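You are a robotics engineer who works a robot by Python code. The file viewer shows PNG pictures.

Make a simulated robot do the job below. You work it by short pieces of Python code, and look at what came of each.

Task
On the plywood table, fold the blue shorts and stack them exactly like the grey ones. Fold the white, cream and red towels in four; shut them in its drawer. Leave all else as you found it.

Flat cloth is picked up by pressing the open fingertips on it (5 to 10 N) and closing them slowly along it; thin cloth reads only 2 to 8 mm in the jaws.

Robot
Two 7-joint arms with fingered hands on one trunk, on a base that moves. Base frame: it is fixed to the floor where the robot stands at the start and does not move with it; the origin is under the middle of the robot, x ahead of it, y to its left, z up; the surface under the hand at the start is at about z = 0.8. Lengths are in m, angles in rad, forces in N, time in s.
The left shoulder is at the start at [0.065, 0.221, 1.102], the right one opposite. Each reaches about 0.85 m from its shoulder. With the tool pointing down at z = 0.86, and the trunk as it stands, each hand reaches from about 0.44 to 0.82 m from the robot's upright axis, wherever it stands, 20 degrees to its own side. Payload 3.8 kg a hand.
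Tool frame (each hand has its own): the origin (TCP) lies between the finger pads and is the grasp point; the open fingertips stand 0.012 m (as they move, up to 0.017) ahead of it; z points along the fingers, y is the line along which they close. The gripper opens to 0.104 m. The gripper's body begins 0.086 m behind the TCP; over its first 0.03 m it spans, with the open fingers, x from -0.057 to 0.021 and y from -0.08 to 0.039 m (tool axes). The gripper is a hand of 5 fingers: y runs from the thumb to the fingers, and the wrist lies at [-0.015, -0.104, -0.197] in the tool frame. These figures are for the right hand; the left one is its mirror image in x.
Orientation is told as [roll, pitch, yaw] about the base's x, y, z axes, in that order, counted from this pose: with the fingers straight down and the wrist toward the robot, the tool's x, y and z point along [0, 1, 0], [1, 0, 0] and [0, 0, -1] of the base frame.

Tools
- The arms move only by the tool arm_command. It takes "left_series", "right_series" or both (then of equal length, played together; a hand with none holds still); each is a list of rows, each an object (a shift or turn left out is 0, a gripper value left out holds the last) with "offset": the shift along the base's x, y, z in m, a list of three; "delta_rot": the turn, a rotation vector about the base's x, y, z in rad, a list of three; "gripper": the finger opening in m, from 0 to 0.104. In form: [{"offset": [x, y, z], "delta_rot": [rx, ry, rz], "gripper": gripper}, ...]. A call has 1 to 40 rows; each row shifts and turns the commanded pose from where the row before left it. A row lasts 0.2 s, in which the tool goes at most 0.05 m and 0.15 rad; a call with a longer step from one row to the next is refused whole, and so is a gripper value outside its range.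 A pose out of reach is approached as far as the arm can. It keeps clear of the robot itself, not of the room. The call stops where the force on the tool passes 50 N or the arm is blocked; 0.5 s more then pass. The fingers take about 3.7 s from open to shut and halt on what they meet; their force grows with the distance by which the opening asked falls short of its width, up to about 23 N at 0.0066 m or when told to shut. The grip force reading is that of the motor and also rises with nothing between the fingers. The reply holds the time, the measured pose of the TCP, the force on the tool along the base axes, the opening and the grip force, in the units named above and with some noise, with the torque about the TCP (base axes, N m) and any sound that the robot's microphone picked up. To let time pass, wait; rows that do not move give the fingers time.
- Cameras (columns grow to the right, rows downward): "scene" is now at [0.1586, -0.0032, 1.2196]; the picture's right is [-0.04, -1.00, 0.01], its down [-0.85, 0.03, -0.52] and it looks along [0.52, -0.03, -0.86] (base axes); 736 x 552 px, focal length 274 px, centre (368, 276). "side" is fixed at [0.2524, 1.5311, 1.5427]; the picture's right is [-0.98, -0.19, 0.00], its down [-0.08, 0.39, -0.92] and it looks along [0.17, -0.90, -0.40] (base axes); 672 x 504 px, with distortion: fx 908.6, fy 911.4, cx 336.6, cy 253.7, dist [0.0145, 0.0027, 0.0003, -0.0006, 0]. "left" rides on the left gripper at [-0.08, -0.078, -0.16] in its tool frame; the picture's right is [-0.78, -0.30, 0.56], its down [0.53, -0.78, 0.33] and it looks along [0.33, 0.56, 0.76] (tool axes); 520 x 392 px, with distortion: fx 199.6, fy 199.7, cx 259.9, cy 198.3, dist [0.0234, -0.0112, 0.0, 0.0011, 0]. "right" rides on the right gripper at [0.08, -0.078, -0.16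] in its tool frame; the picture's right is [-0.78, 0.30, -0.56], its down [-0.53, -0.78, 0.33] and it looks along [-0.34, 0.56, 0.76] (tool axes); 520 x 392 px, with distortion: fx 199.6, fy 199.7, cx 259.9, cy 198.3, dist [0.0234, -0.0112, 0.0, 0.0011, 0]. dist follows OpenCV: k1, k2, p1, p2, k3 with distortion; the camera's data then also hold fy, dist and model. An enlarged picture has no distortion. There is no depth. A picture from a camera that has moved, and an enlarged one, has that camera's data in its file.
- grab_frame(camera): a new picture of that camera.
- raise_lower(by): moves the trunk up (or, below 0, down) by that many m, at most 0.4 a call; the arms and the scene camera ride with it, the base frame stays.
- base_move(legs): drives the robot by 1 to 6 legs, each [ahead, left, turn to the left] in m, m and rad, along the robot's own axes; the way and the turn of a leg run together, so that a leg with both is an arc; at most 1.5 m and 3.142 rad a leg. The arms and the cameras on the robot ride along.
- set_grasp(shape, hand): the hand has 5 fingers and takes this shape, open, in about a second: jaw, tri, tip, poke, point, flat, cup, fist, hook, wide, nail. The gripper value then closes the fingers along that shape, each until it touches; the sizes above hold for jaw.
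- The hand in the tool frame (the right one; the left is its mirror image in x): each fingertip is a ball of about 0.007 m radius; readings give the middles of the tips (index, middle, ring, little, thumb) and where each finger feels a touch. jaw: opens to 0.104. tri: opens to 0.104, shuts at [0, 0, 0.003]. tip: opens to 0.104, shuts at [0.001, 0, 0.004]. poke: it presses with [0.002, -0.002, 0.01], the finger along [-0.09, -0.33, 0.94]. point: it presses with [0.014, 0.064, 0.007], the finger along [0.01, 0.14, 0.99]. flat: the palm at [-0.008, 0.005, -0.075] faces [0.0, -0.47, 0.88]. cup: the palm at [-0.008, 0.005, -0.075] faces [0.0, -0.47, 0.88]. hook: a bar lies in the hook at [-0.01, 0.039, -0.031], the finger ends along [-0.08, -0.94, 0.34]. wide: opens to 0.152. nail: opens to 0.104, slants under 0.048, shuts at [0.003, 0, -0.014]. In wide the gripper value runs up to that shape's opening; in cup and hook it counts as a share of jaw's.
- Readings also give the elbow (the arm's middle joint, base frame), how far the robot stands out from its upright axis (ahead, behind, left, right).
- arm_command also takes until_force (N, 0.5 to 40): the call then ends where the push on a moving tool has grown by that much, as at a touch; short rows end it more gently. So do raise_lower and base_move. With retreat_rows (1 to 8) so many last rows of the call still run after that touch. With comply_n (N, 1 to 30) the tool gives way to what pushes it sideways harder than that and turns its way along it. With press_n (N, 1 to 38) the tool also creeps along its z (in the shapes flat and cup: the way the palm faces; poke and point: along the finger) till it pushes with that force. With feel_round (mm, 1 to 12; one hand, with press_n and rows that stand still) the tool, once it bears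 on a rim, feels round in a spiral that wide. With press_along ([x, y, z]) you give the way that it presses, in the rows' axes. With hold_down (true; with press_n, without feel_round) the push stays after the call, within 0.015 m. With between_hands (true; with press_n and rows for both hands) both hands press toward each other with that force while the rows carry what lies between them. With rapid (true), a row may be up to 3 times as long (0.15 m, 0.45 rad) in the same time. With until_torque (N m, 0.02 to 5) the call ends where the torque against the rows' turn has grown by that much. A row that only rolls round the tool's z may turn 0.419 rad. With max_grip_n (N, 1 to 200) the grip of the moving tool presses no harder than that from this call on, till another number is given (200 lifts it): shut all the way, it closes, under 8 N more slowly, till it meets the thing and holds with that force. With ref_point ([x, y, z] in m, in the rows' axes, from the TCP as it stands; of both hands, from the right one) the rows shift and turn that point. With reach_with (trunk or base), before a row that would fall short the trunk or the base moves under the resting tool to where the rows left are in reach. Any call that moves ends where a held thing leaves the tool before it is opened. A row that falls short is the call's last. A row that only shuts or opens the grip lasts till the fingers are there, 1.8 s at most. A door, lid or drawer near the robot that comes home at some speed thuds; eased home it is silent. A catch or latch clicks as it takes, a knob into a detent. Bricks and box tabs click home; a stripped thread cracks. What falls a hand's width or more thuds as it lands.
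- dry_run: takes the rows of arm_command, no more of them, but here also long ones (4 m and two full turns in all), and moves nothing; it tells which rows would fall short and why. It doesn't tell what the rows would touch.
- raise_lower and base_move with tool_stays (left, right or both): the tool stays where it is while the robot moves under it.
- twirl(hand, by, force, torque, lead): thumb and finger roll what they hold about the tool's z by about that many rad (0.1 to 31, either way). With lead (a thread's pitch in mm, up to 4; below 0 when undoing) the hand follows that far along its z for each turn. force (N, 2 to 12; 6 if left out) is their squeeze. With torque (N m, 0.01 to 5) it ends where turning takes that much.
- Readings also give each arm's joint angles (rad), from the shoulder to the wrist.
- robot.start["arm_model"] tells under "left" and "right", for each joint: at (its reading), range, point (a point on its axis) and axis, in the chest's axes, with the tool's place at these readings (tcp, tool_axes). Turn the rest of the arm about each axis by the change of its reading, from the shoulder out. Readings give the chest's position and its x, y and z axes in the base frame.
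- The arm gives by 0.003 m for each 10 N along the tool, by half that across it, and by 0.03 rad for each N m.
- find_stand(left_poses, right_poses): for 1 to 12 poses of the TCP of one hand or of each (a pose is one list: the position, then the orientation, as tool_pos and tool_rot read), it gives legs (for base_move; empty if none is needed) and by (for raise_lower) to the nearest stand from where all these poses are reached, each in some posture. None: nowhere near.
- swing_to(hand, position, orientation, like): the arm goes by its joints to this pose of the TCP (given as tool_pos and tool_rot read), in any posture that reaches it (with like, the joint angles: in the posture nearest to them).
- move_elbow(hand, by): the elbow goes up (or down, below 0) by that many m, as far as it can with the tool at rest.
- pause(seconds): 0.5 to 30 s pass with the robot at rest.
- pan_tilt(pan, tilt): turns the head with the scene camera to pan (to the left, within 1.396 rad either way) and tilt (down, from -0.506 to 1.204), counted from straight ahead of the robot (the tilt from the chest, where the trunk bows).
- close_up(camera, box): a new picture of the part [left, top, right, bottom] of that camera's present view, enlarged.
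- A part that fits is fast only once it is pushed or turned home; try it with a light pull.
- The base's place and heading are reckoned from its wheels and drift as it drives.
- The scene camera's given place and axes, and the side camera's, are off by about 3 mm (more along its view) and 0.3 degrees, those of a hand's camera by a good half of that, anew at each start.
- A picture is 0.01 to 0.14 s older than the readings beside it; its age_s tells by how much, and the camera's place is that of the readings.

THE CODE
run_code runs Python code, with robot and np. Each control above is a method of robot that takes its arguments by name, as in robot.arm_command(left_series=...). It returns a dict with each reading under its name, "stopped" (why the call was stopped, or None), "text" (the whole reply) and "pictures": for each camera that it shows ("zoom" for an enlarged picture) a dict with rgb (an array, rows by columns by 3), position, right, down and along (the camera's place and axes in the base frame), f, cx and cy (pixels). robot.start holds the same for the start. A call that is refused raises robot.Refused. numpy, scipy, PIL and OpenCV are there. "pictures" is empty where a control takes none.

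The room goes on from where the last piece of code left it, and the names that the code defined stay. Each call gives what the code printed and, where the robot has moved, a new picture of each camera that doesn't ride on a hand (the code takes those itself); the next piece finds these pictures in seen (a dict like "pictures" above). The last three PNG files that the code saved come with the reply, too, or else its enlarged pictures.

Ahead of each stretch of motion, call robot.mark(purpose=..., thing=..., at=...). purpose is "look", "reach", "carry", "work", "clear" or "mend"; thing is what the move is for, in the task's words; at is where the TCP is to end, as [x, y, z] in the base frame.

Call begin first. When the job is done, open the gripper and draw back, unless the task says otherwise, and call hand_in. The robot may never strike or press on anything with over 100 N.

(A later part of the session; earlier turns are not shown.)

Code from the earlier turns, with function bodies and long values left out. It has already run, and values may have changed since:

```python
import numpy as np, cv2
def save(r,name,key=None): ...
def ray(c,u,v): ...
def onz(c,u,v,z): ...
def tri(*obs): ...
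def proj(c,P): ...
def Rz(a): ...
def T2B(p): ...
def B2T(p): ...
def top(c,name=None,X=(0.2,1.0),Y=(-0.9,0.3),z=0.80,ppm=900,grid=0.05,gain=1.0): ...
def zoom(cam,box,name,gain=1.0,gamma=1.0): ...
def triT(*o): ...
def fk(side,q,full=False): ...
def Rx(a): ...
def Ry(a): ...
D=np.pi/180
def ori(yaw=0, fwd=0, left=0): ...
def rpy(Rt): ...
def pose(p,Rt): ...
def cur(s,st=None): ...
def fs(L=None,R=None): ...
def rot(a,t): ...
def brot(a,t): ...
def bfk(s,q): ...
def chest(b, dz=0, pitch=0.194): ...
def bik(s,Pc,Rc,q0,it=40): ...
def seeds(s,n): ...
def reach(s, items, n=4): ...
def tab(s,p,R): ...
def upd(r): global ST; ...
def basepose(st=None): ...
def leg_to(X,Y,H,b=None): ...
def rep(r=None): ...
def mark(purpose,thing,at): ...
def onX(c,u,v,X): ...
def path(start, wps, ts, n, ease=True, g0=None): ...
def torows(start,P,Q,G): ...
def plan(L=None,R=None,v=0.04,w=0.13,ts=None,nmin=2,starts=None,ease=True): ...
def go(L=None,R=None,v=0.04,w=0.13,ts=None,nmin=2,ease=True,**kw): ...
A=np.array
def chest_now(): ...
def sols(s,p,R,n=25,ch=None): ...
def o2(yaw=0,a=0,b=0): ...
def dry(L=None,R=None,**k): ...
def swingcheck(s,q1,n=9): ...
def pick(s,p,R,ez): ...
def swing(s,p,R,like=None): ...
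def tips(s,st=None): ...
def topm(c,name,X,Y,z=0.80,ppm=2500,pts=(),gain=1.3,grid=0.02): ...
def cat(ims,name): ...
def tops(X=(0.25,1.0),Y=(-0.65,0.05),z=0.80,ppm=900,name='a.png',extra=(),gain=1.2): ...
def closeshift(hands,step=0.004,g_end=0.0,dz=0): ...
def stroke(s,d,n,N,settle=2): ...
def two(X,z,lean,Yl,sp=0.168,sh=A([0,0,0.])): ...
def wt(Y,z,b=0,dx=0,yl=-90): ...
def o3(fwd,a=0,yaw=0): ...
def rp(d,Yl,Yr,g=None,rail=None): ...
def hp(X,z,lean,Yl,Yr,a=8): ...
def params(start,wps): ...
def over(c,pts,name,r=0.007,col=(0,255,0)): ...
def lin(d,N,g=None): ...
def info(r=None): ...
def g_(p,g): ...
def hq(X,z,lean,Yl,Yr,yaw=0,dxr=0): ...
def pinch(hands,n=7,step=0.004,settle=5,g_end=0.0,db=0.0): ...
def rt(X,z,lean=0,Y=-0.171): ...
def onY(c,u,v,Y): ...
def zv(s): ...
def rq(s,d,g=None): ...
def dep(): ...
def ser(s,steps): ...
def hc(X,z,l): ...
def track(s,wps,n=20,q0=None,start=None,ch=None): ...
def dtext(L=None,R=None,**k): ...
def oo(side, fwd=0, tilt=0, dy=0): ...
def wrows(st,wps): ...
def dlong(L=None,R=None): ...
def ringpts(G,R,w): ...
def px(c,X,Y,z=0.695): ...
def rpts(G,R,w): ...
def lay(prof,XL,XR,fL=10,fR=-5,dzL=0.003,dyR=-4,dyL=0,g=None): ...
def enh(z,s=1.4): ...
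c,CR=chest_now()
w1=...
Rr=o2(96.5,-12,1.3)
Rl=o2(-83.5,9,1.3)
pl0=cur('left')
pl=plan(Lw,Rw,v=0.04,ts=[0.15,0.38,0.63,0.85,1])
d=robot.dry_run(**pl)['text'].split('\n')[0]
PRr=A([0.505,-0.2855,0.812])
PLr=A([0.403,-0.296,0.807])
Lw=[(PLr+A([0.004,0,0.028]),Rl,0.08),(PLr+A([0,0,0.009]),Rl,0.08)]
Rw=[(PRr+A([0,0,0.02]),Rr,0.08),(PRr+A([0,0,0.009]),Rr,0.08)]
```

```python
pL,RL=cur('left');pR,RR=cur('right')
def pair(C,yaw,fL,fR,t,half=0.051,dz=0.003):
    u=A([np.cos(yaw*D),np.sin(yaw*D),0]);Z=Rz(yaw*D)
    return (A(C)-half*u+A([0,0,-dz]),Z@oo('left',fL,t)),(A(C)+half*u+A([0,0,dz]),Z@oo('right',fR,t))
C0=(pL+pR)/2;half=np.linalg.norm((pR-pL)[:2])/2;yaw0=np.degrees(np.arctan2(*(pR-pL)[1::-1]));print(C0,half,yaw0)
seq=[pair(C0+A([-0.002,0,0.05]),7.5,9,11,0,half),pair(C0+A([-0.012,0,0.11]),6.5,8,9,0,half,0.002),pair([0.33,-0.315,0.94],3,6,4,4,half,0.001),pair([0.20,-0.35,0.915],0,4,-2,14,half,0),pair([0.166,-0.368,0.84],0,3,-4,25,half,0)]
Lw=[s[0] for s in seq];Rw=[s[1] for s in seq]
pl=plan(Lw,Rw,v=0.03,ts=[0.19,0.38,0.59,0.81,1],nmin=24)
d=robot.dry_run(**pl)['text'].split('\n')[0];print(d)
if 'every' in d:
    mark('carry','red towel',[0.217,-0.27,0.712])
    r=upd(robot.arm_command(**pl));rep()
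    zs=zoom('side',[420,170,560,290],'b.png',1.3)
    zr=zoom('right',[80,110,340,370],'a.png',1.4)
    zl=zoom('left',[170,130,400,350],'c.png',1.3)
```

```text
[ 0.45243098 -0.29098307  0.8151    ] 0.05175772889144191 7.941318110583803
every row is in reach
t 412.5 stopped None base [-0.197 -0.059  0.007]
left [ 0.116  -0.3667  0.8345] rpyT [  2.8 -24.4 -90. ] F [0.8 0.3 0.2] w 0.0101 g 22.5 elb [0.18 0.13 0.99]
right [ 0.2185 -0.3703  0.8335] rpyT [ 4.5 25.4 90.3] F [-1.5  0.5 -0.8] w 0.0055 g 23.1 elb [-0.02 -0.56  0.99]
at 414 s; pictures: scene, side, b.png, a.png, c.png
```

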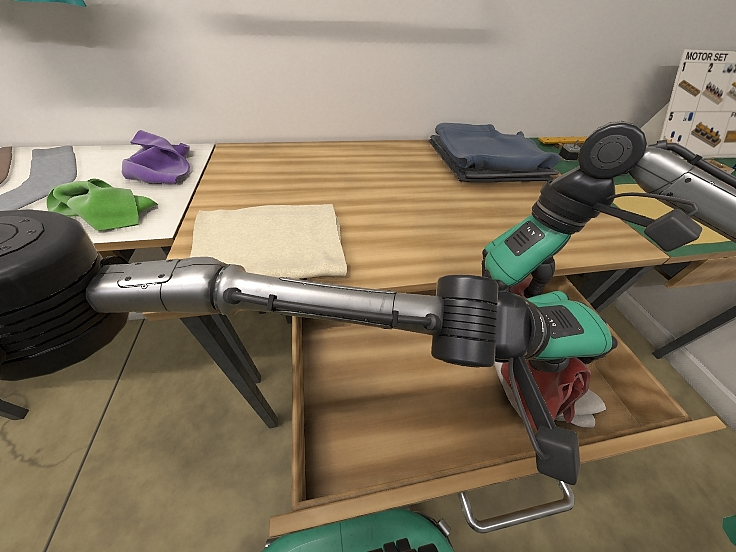

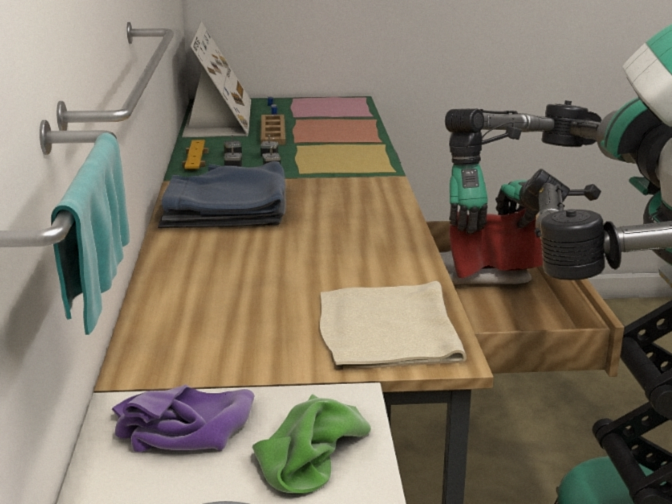

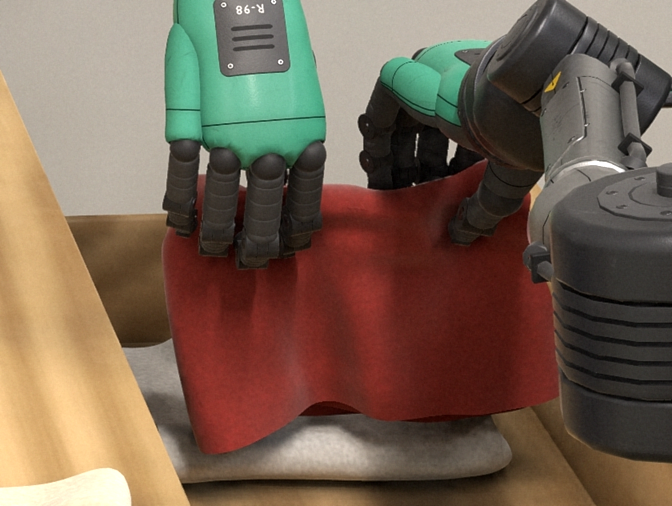

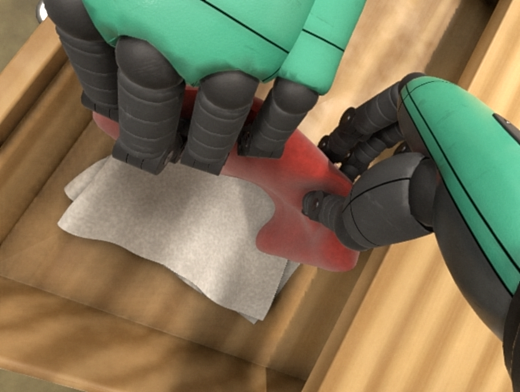

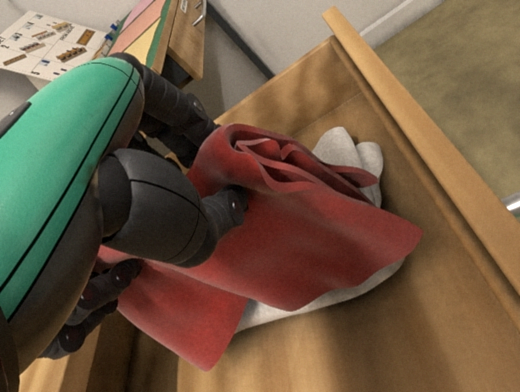

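```python
prof=[(-0.372,0.80,30),(-0.352,0.776,32),(-0.32,0.755,30),(-0.289,0.733,28),(-0.270,0.713,26)]
Lw,Rw=lay(prof,0.127,0.229,fL=3,fR=0,dzL=0.001,dyR=0)
pl=plan(Lw,Rw,v=0.013,w=0.08)
d=robot.dry_run(**pl)['text'].split('\n')[0];print(d)
tr=track('left',Lw,6);print([t[2][3].round(2) for t in tr])
if 'every' in d:
    r=upd(robot.arm_command(**pl));rep()
    zs=zoom('side',[420,190,560,310],'b.png',1.3)
    zr=zoom('right',[60,130,340,392],'a.png',1.4)
    zl=zoom('left',[170,110,400,350],'c.png',1.3)
```

```text
every row is in reach
[array([0.18, 0.14, 0.97]), array([0.17, 0.15, 0.93]), array([0.16, 0.18, 0.92]), array([0.16, 0.2 , 0.92]), array([0.16, 0.22, 0.92]), array([0.15, 0.23, 0.92])]
t 417.8 stopped None base [-0.197 -0.059  0.007]
left [ 0.1266 -0.2696  0.7142] rpyT [  3.2 -26.4 -90.2] F [0.3 0.3 0.3] w 0.0101 g 22.9 elb [0.15 0.23 0.92]
right [ 0.2291 -0.2696  0.7136] rpyT [-0.5 26.2 89.7] F [-1.3  0.7 -0.1] w 0.0051 g 22.5 elb [ 0.02 -0.52  0.92]
at 418 s; pictures: scene, side, b.png, a.png, c.png
```

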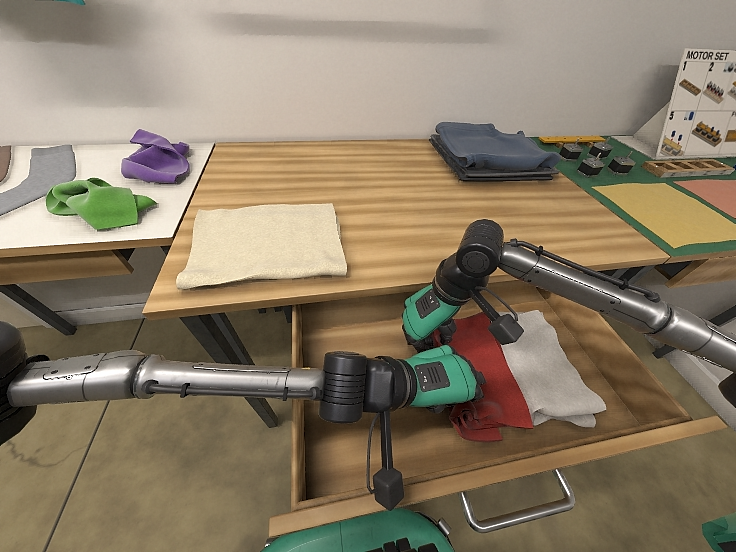

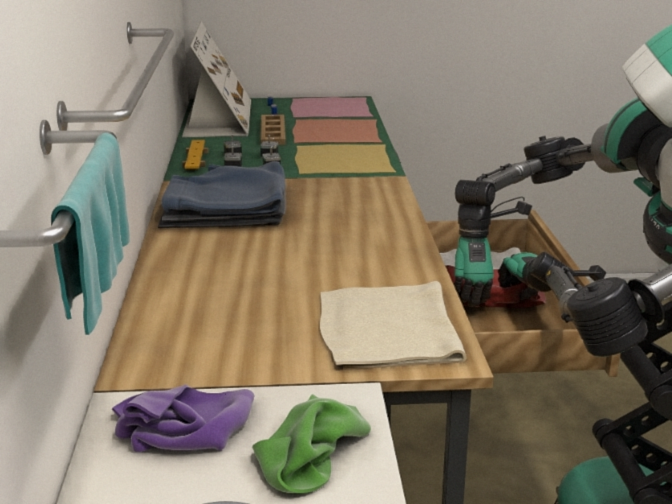

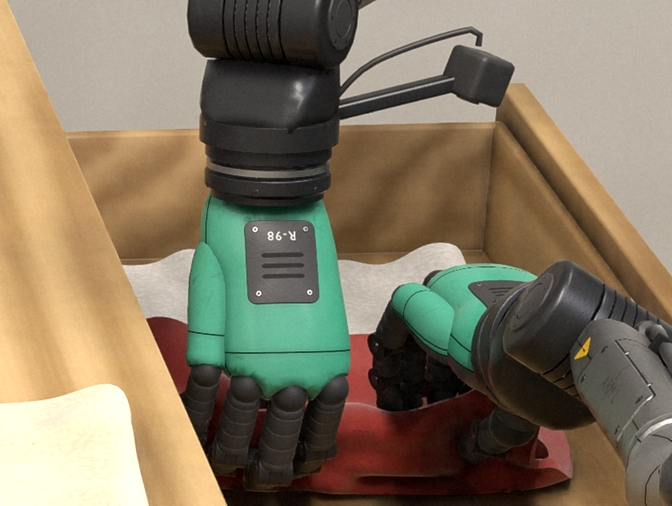

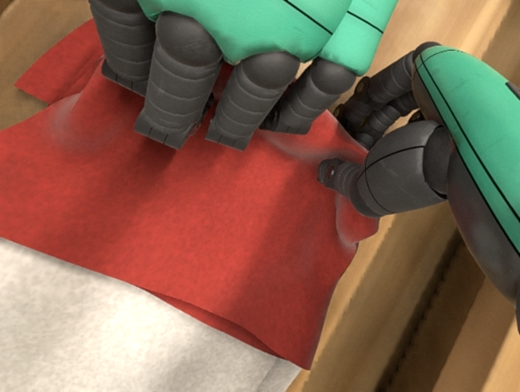

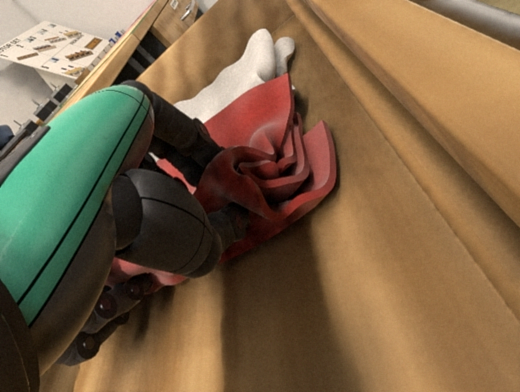

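```python
zc=zoom('scene',[430,360,560,457],'b.png',1.5,0.8)
zl2=zoom('left',[250,130,350,250],'c.png',1.5,0.8)
cat([topm(c,None,(0.03,0.33),(-0.44,-0.18),0.70,2000,gain=1.5) for c in (zr,zc,zl)],'a.png')
```

```text
at 418 s; pictures: b.png, c.png, a.png
```

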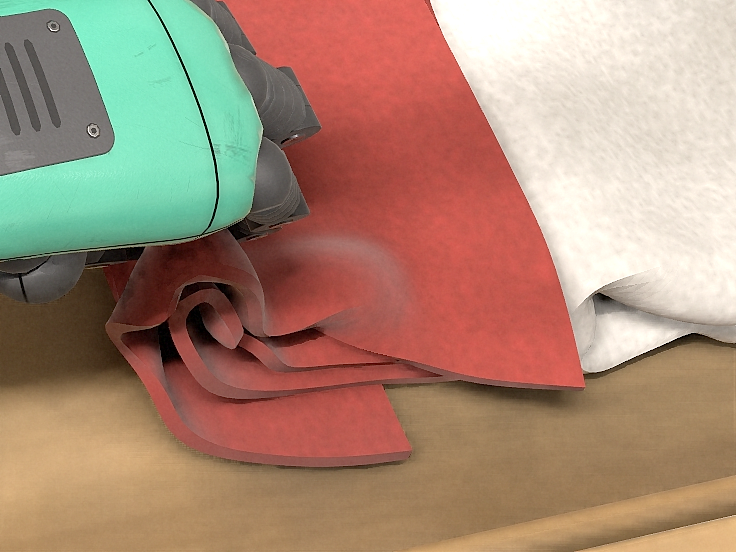

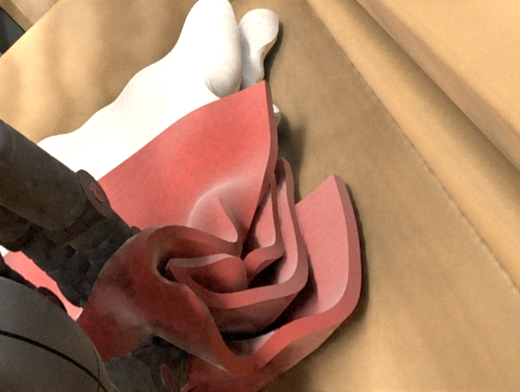

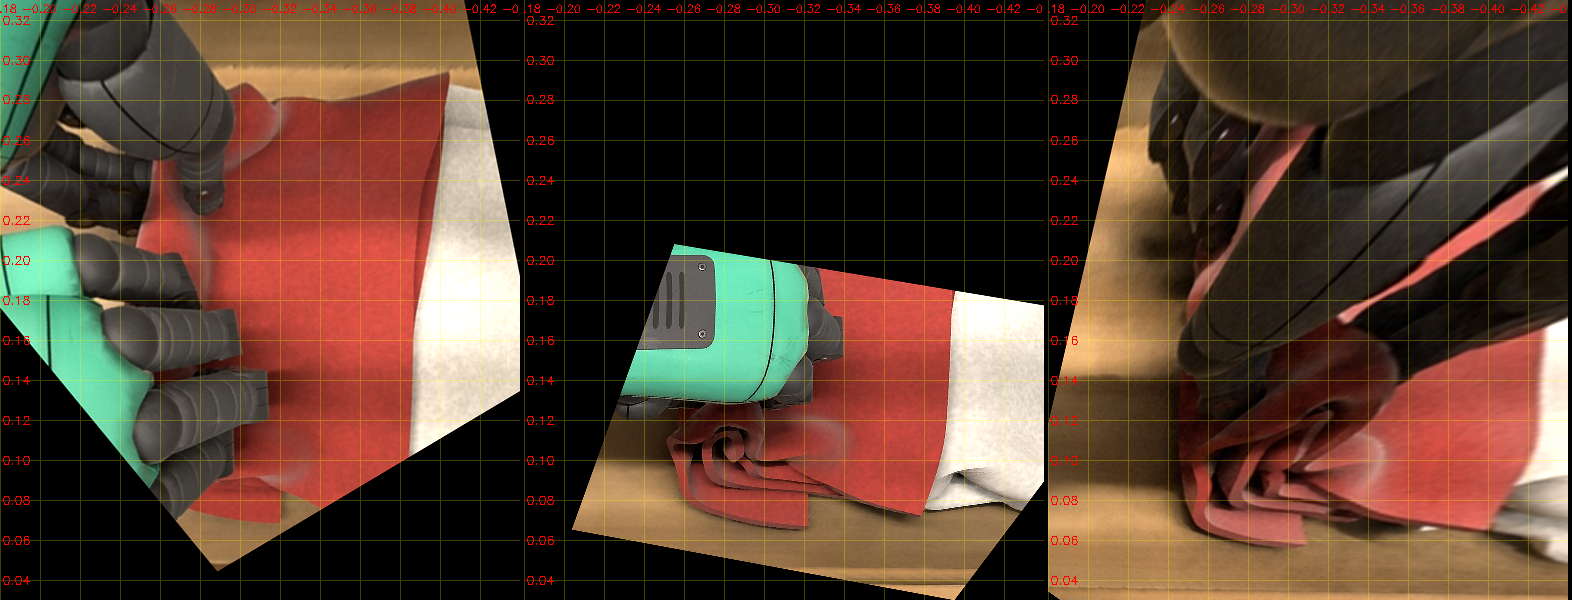

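```python
prof=[(-0.285,0.76,27),(-0.335,0.825,29),(-0.40,0.836,33),(-0.425,0.812,35),(-0.40,0.784,35),(-0.36,0.762,34),(-0.315,0.738,32),(-0.272,0.714,30)]
Lw,Rw=lay(prof,0.127,0.229,fL=3,fR=0,dzL=0.001,dyR=0)
pl=plan(Lw,Rw,v=0.018,w=0.08)
d=robot.dry_run(**pl)['text'].split('\n')[0];print(d,len(pl['left_series']))
if 'every' in d:
    mark('mend','red towel',Rw[-1][0])
    r=upd(robot.arm_command(**pl));rep()
    zr=zoom('right',[60,130,340,392],'x.png',1.4)
    zc=zoom('scene',[430,360,560,457],'b.png',1.5,0.8)
    zl=zoom('left',[170,110,400,350],'c.png',1.3)
    cat([topm(c,None,(0.03,0.33),(-0.44,-0.18),0.70,2000,gain=1.5) for c in (zr,zc)],'a.png')
```

```text
every row is in reach 33
t 424.8 stopped None base [-0.197 -0.059  0.007]
left [ 0.1271 -0.2722  0.7152] rpyT [  2.7 -29.8 -89.8] F [0.5 0.4 0.2] w 0.009 g 23.5 elb [0.14 0.24 0.9 ]
right [ 0.2285 -0.2722  0.714 ] rpyT [ 0.5 30.  90.1] F [-1.5  0.5 -0.4] w 0.0047 g 23.1 elb [ 0.03 -0.51  0.92]
at 425 s; pictures: scene, side, b.png, c.png, a.png
```

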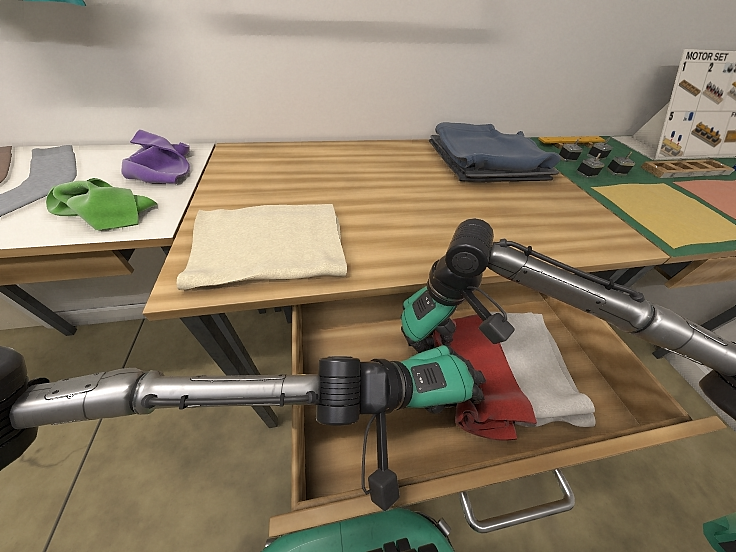

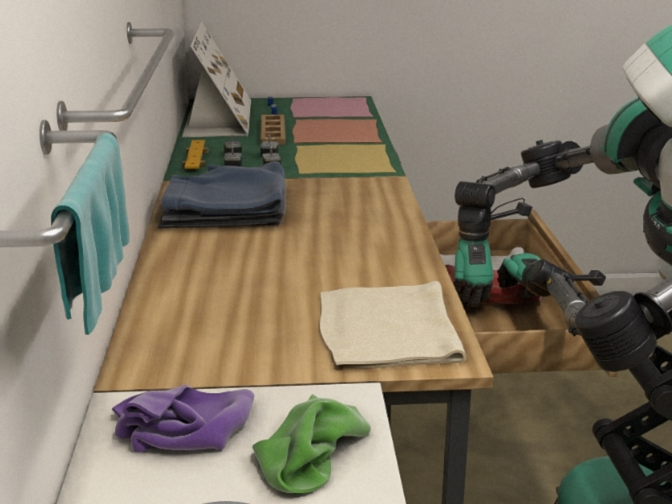

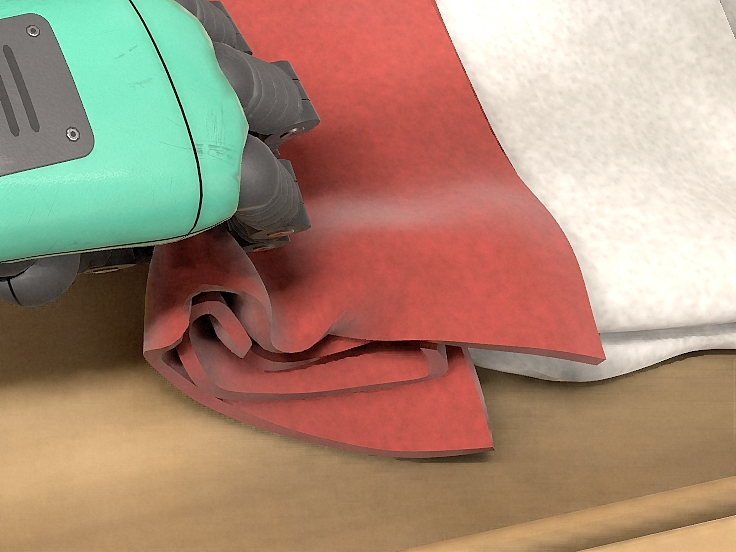

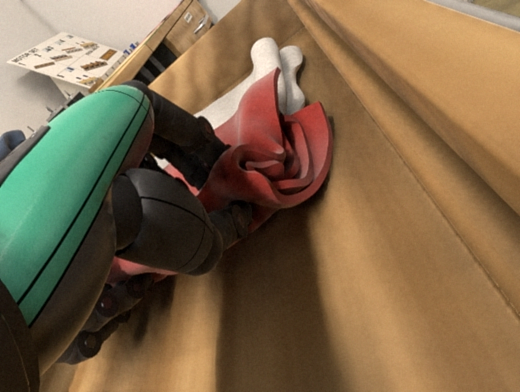

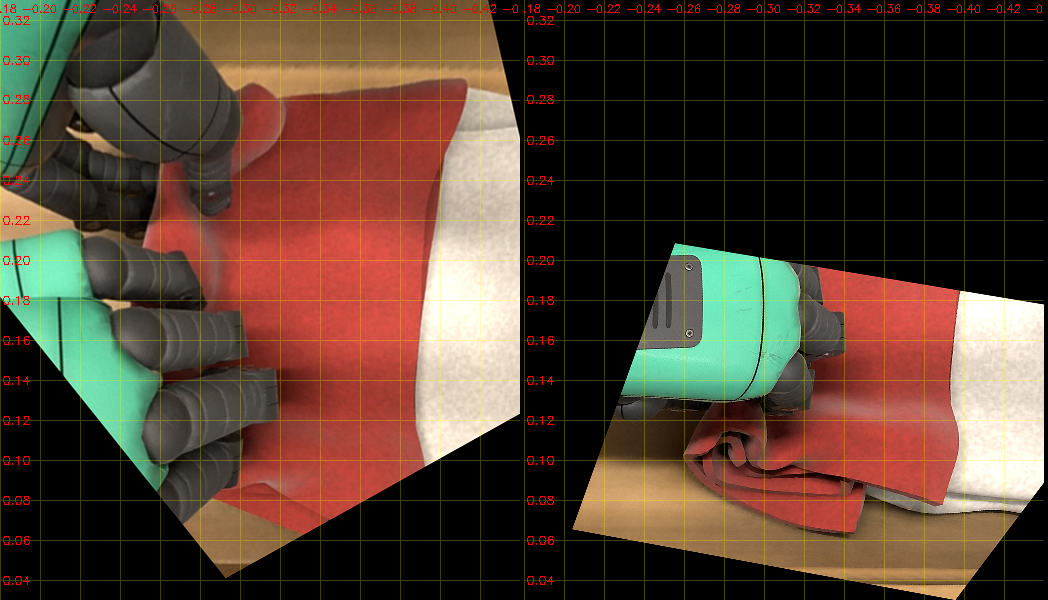

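```python
mark('clear','red towel',[0.229,-0.19,0.80])
prof=[(-0.256,0.713,29,0.036),(-0.23,0.716,26,0.042),(-0.207,0.731,22,0.05),(-0.193,0.768,14,0.06),(-0.188,0.82,5,0.07)]
Lw,Rw=lay(prof,0.127,0.229,fL=3,fR=0,dzL=0.001,dyR=0)
pl=plan(Lw,Rw,v=0.02,ts=[0.35,0.53,0.68,0.84,1.0],nmin=18,ease=False)
d=robot.dry_run(**pl)['text'].split('\n')[0];print(d)
tr=track('left',Lw,6);print([(t[2][3].round(2),t[2][5].round(2)) for t in tr])
if 'every' in d:
    r=upd(robot.arm_command(**pl));rep()
    rc=robot.grab_frame(camera='right')['pictures']['right']
    zl=zoom('left',[170,40,430,300],'c.png',1.3)
    zc=zoom('scene',[410,290,630,455],'b.png',1.3)
    cat([topm(c,None,(0.03,0.33),(-0.54,-0.18),0.705,1500,gain=1.4) for c in (rc,zc,zl)],'a.png')
```

```text
every row is in reach
[(array([0.14, 0.26, 0.91]), array([ 0.13, -0.07,  0.84])), (array([0.14, 0.28, 0.93]), array([ 0.13, -0.04,  0.86])), (array([0.16, 0.28, 0.98]), array([ 0.13, -0.04,  0.89])), (array([0.17, 0.27, 1.02]), array([ 0.13, -0.04,  0.94])), (array([0.17, 0.26, 1.06]), array([ 0.13, -0.06,  0.98])), (array([0.17, 0.25, 1.09]), array([ 0.13, -0.07,  1.01]))]
t 428.9 stopped None base [-0.197 -0.059  0.007]
left [ 0.1264 -0.1884  0.8208] rpyT [  2.9  -4.9 -89.9] F [-0.2  0.1 -0.3] w 0.0694 g 0.1 elb [0.17 0.25 1.09]
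right [ 0.229  -0.1883  0.8202] rpyT [-0.3  5.  90. ] F [-0.6  0.4  0. ] w 0.0686 g 0.0 elb [ 0.04 -0.51  0.92]
at 429 s; pictures: scene, side, c.png, b.png, a.png
```

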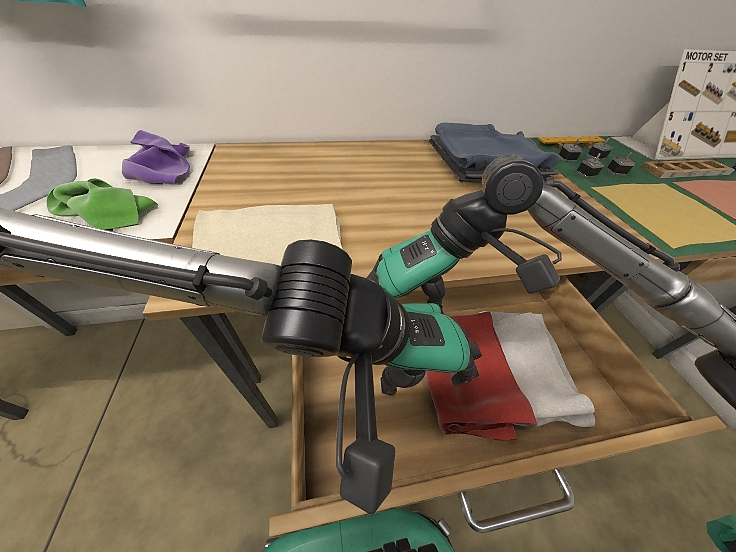

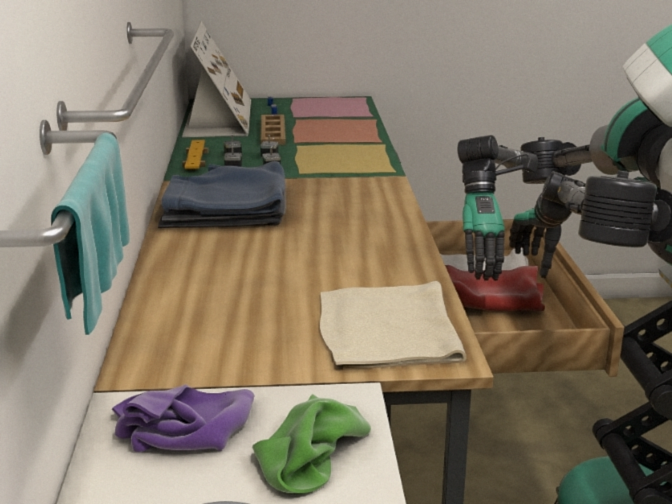

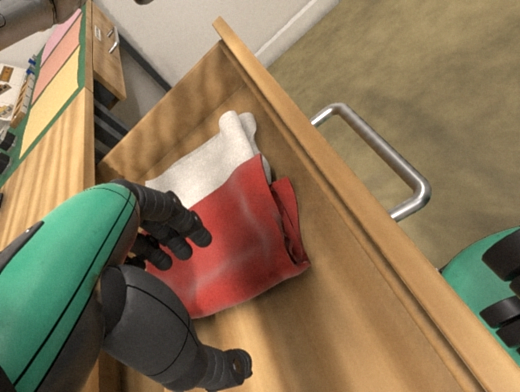

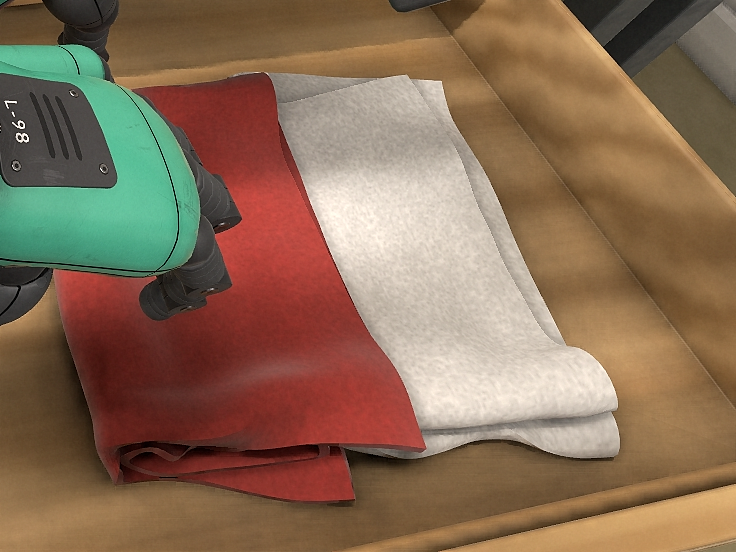

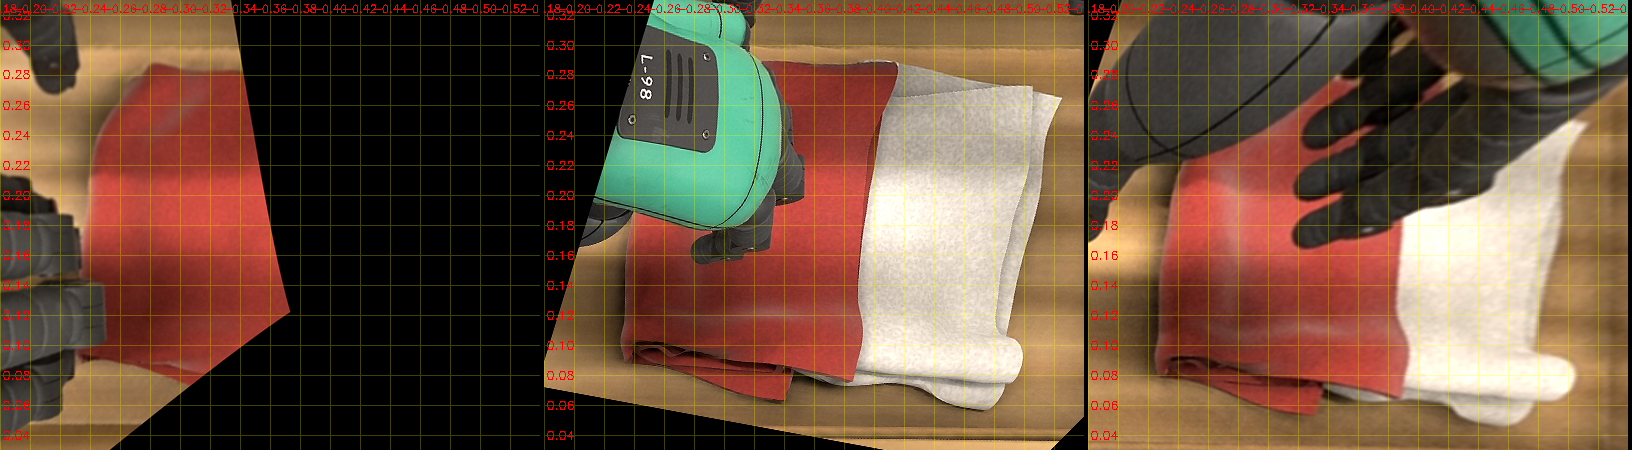

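```python
Rr=o2(90,-12,1.3);Rl=o2(-90,8,1.3)
Lw=[(A([0.14,-0.165,0.868]),oo('left',4,3),0.075),(A([0.25,-0.07,0.89]),oo('left',6,2),0.08),(A([0.36,0.008,0.875]),Rl,0.08),(A([0.378,0.018,0.855]),Rl,0.08)]
Rw=[(A([0.243,-0.165,0.868]),oo('right',2,3),0.075),(A([0.355,-0.07,0.89]),oo('right',7,1),0.08),(A([0.467,0.008,0.875]),Rr,0.08),(A([0.485,0.018,0.855]),Rr,0.08)]
pl=plan(Lw,Rw,v=0.04,ts=[0.16,0.52,0.9,1])
d=robot.dry_run(**pl)['text'].split('\n')[0];print(d)
if 'every' in d:
    mark('reach','cream towel',[0.487,0.02,0.815])
    sc0=robot.close_up(camera='scene',box=[160,170,380,335])['pictures']['zoom']
    r=upd(robot.arm_command(**pl));rep()
    rc=robot.grab_frame(camera='right')['pictures']['right'];lc=robot.grab_frame(camera='left')['pictures']['left']
    pts=list(tips('left'))+list(tips('right'))
    zs=zoom('side',[300,220,490,380],'c.png',1.1)
    zc=zoom('scene',[410,290,630,455],'b.png',1.3)
    cat([topm(c,None,(0.30,0.60),(-0.16,0.19),0.808,1400,pts,gain=1.0) for c in (lc,rc,zs)],'a.png')
```

```text
every row is in reach
t 432.5 stopped None base [-0.197 -0.059  0.007]
left [0.3788 0.0183 0.8549] rpyT [  8.2  -1.4 -90.3] F [-0.4  0.1 -0.3] w 0.0788 g 0.1 elb [0.12 0.35 1.05]
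right [0.4856 0.0183 0.8543] rpyT [-12.1  -1.3  90.2] F [ 0.   0.4 -0.3] w 0.0788 g 0.0 elb [ 0.18 -0.26  0.98]
at 432 s; pictures: scene, side, c.png, b.png, a.png
```

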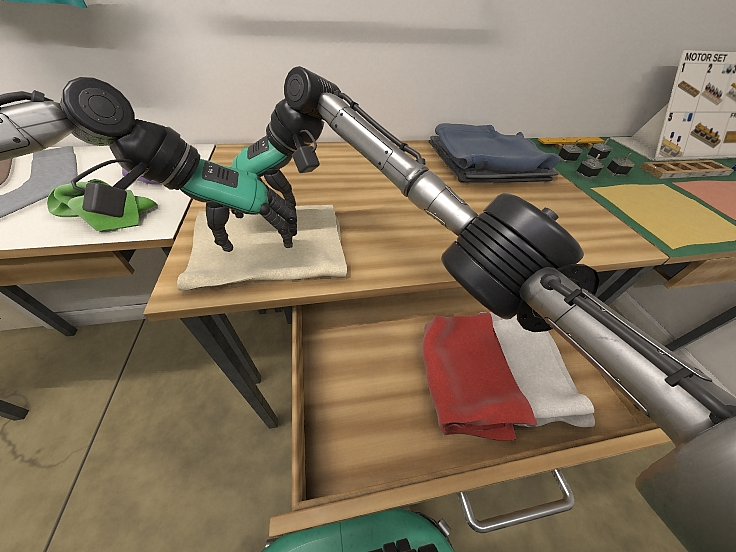

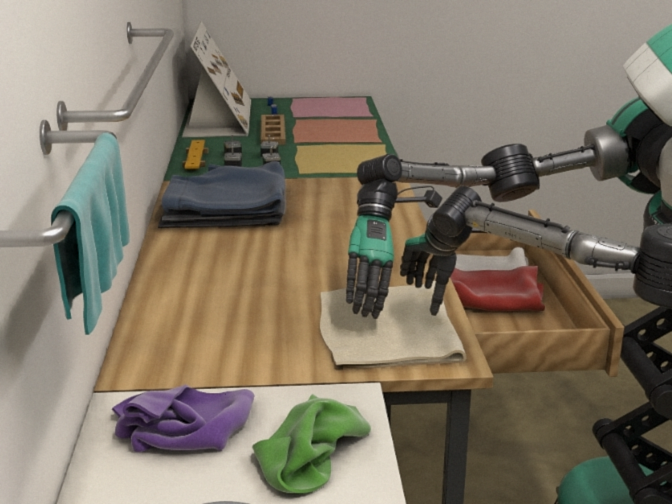

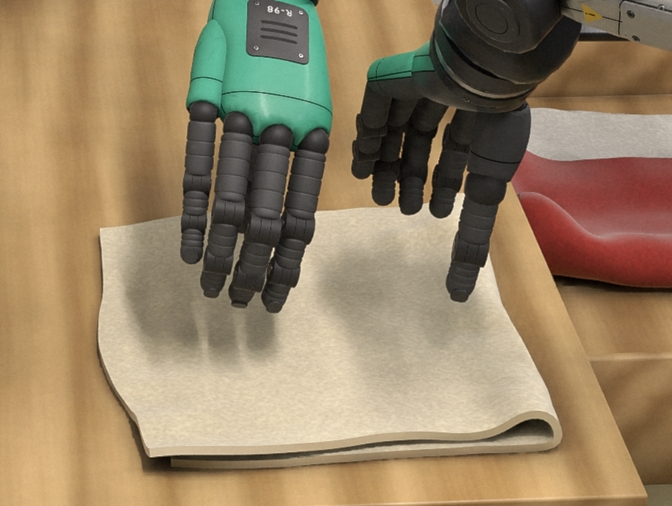

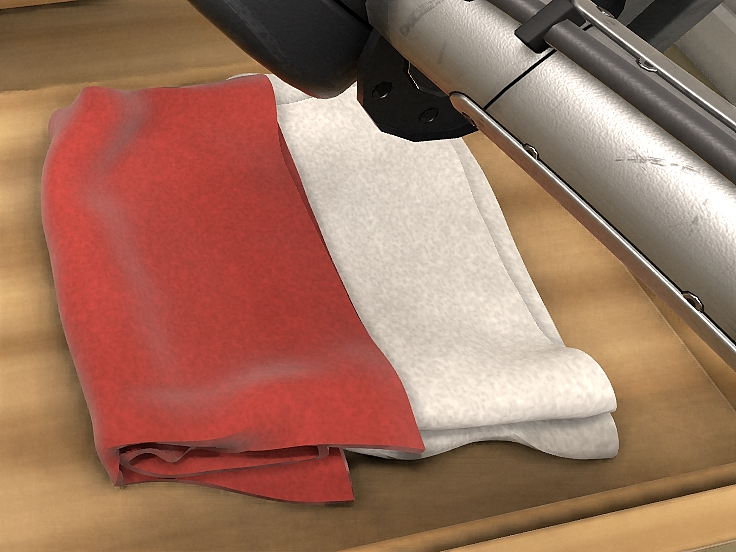

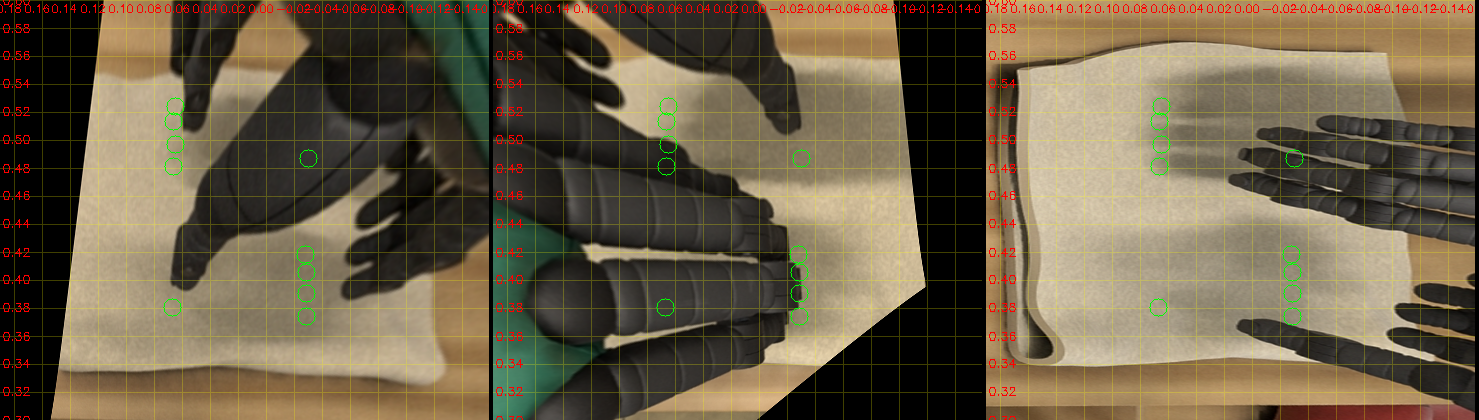

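```python
cat([topm(sc0,None,(0.30,0.60),(-0.16,0.19),0.808,2600,pts,gain=1.0)],'a.png')
rz=zoom('right',[250,280,400,392],'b.png',1.1)
```

```text
at 432 s; pictures: a.png, b.png
```

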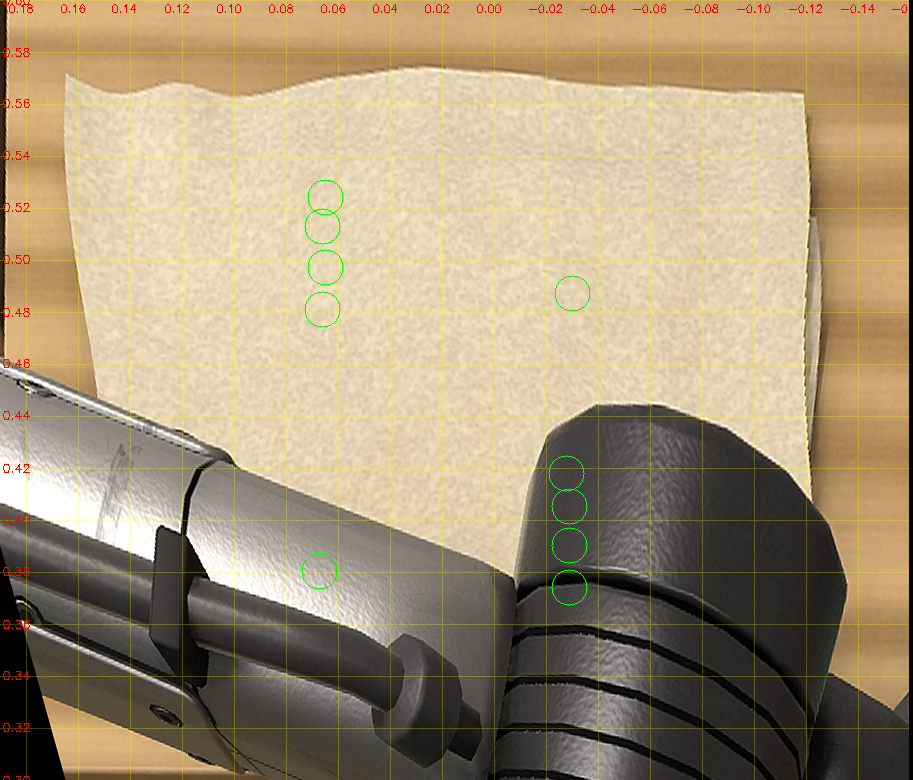

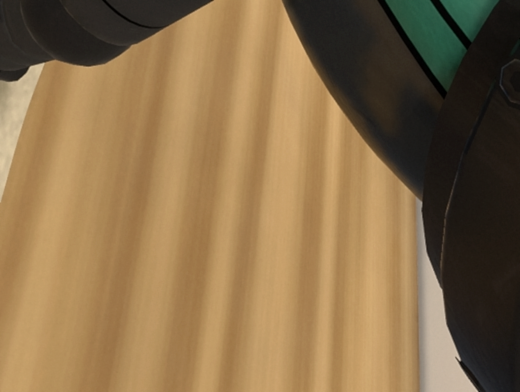

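```python
PRr=A([0.490,0.0235,0.812]);PLr=A([0.383,0.021,0.807])
Rr=o2(91,-12,1.3);Rl=o2(-89,8,1.3)
dlong([(PLr,Rl)],[(PRr,Rr)])
Lw=[(PLr+A([0,0,0.028]),Rl,0.08),(PLr+A([0,0,0.009]),Rl,0.08)]
Rw=[(PRr+A([0,0,0.027]),Rr,0.08),(PRr+A([0,0,0.009]),Rr,0.08)]
go(Lw,Rw,v=0.012,nmin=4)
mark('work','cream towel',PRr)
r=pinch({'left':0,'right':0},n=8,step=0.0045,settle=5)
print(tips('left'),tips('right'))
z4=zoom('side',[300,240,490,380],'b.png',1.1)
zc=zoom('scene',[160,160,380,325],'a.png',1.0)
```

```text
every row is in reach
t 433.7 stopped None base [-0.197 -0.059  0.007]
left [0.3827 0.0211 0.8164] rpyT [  7.8  -1.4 -89. ] F [0. 0. 0.] w 0.0788 g 0.1 elb [0.12 0.35 1.04]
right [0.4895 0.024  0.8213] rpyT [-12.   -1.3  91.5] F [-0.4  0.5  0.6] w 0.0788 g 0.1 elb [ 0.18 -0.25  0.98]
t 445.2 stopped None base [-0.197 -0.059  0.007]
left [0.3818 0.0198 0.8118] rpyT [  8.1  -1.9 -89. ] F [ 0.5 -1.2  7.5] w 0.0156 g 22.6 elb [0.12 0.35 1.03]
right [0.4877 0.0255 0.8176] rpyT [-12.   -2.   91.6] F [-1.2  1.4  7.9] w 0.0133 g 23.1 elb [ 0.18 -0.25  0.97]
[[0.377 0.004 0.808]
 [0.393 0.005 0.811]
 [0.41  0.008 0.816]
 [0.424 0.008 0.83 ]
 [0.382 0.027 0.811]] [[0.483 0.04  0.814]
 [0.499 0.041 0.818]
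 [0.515 0.036 0.823]
 [0.526 0.038 0.838]
 [0.487 0.02  0.817]]
at 446 s; pictures: scene, side, b.png, a.png
```

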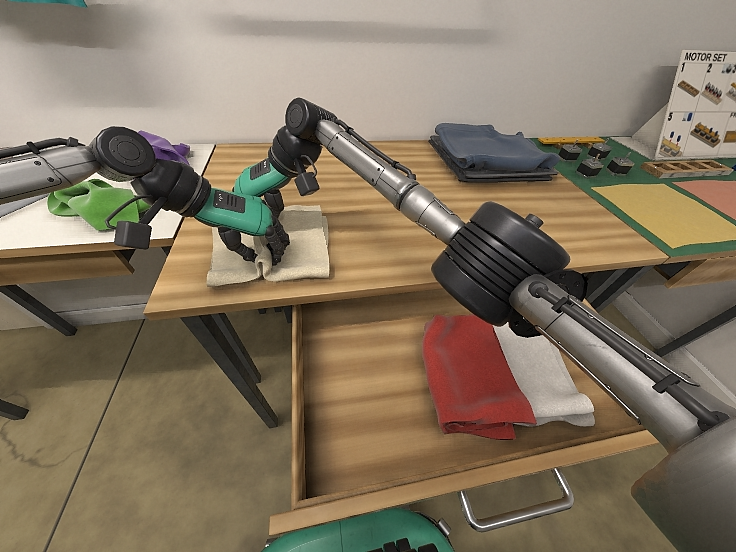

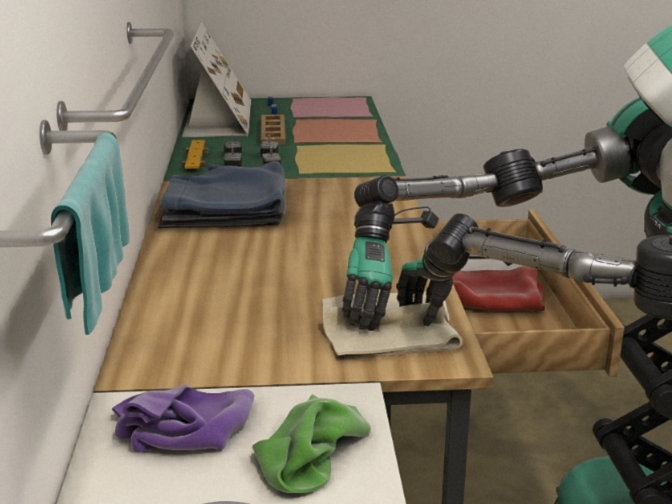

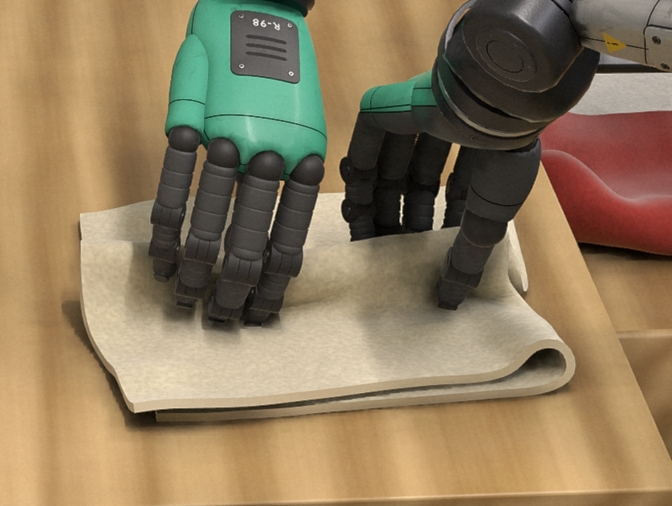

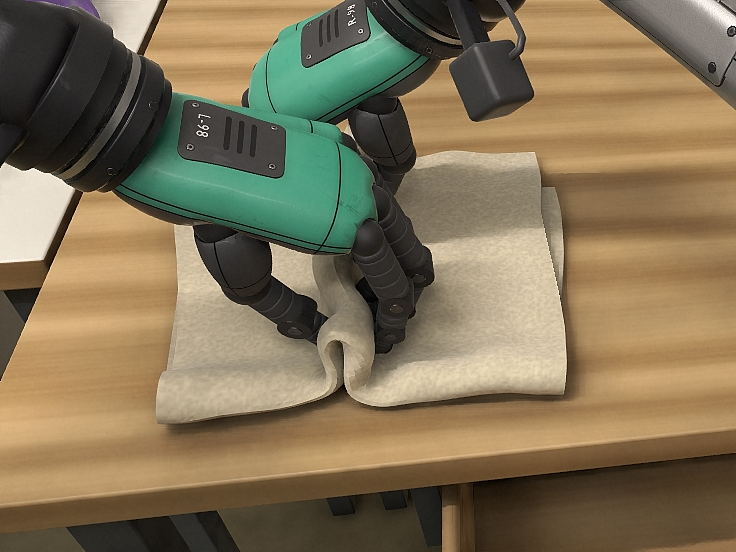

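```python
pL,RL=cur('left');pR,RR=cur('right')
C0=(pL+pR)/2;half=np.linalg.norm((pR-pL)[:2])/2;print(C0,half)
seq=[pair(C0+A([-0.002,0,0.05]),2,8,11,0,half),pair(C0+A([-0.012,0,0.11]),2,7,9,0,half,0.002),pair([0.31,0.02,0.94],1,5,5,-4,half,0.001),pair([0.195,0.012,0.915],0,3,1,-12,half,0),pair([0.170,0.0,0.865],0,2,0,-20,half,0)]
Lw=[s[0] for s in seq];Rw=[s[1] for s in seq]
pl=plan(Lw,Rw,v=0.03,ts=[0.2,0.4,0.61,0.84,1],nmin=23)
d=robot.dry_run(**pl)['text'].split('\n')[0];print(d)
prof=[(-0.045,0.828,-26),(-0.087,0.788,-29),(-0.123,0.747,-29),(-0.150,0.714,-27)]
L2,R2=lay(prof,0.170-half,0.170+half,fL=2,fR=0,dzL=0.001,dyR=0)
dlong(Lw+L2,Rw+R2)
for s,w in (('left',Lw+L2),('right',Rw+R2)):
    tr=track(s,w,16);print(s,[(t[2][3].round(2).tolist(),round(t[0][3],2)) for t in tr[5::2]])
```

```text
[0.43477576 0.02266265 0.8147    ] 0.05300433944499261
every row is in reach
every row is in reach
left [([0.08, 0.38, 1.09], np.float64(1.98)), ([0.06, 0.39, 1.1], np.float64(2.3)), ([0.1, 0.36, 1.12], np.float64(2.43)), ([0.16, 0.25, 1.12], np.float64(2.24)), ([0.18, 0.18, 1.1], np.float64(2.06)), ([0.18, 0.15, 1.07], np.float64(1.95))]
right [([0.18, -0.31, 0.98], np.float64(1.34)), ([0.15, -0.37, 0.93], np.float64(1.82)), ([0.09, -0.42, 0.87], np.float64(2.09)), ([0.01, -0.47, 0.85], np.float64(2.1)), ([-0.03, -0.49, 0.85], np.float64(2.03)), ([-0.04, -0.5, 0.85], np.float64(1.95))]
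at 446 s; pictures: scene, side
```

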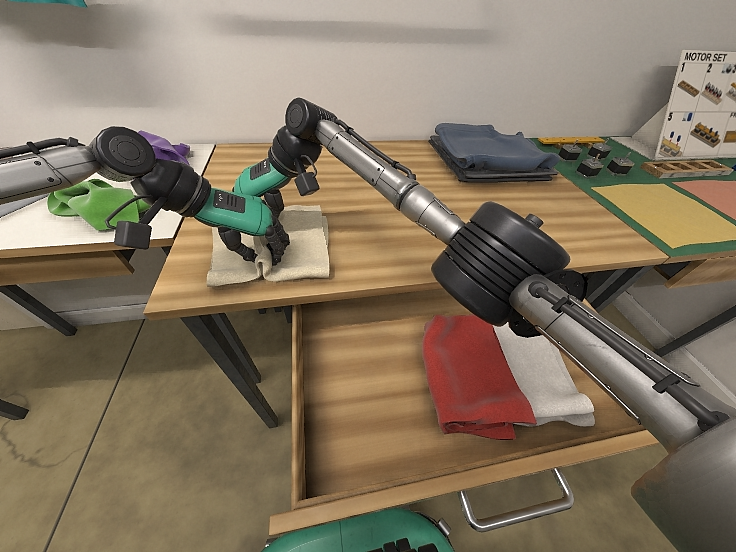

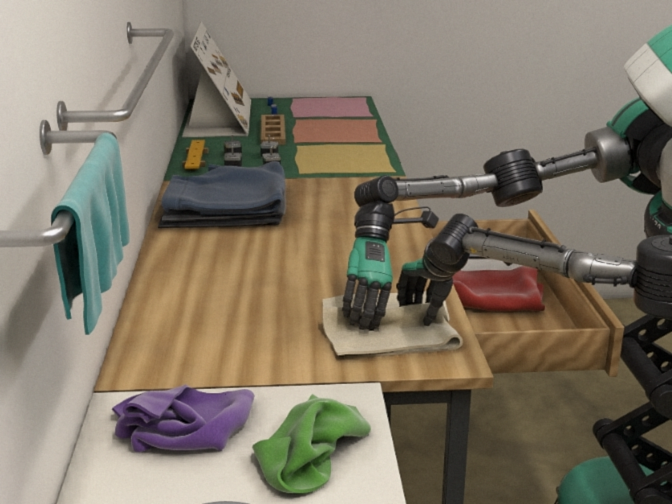

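```python
mark('carry','cream towel',[0.223,-0.15,0.714])
r=upd(robot.arm_command(**pl));rep()
zs=zoom('side',[430,230,610,400],'b.png',1.2)
zr=zoom('right',[80,110,340,370],'a.png',1.3)
zl=zoom('left',[170,130,420,370],'c.png',1.3)
L2,R2=lay(prof,0.170-half,0.170+half,fL=2,fR=0,dzL=0.001,dyR=0)
tr=track('right',R2,6);print([t[2][3].round(2).tolist() for t in tr])
```

```text
t 451.6 stopped None base [-0.197 -0.059  0.008]
left [0.1178 0.0009 0.8591] rpyT [  1.8  20.7 -90.3] F [ 2.1 -1.  -0.5] w 0.0082 g 23.4 elb [0.1  0.36 1.11]
right [ 0.2238 -0.0018  0.8588] rpyT [  0.1 -19.6  89.9] F [-2.4  1.2 -0.5] w 0.0094 g 23.4 elb [ 0.11 -0.46  0.95]
[[0.08, -0.48, 0.94], [0.05, -0.5, 0.93], [0.02, -0.52, 0.92], [0.0, -0.53, 0.92], [-0.01, -0.53, 0.92], [-0.01, -0.53, 0.92]]
at 452 s; pictures: scene, side, b.png, a.png, c.png
```

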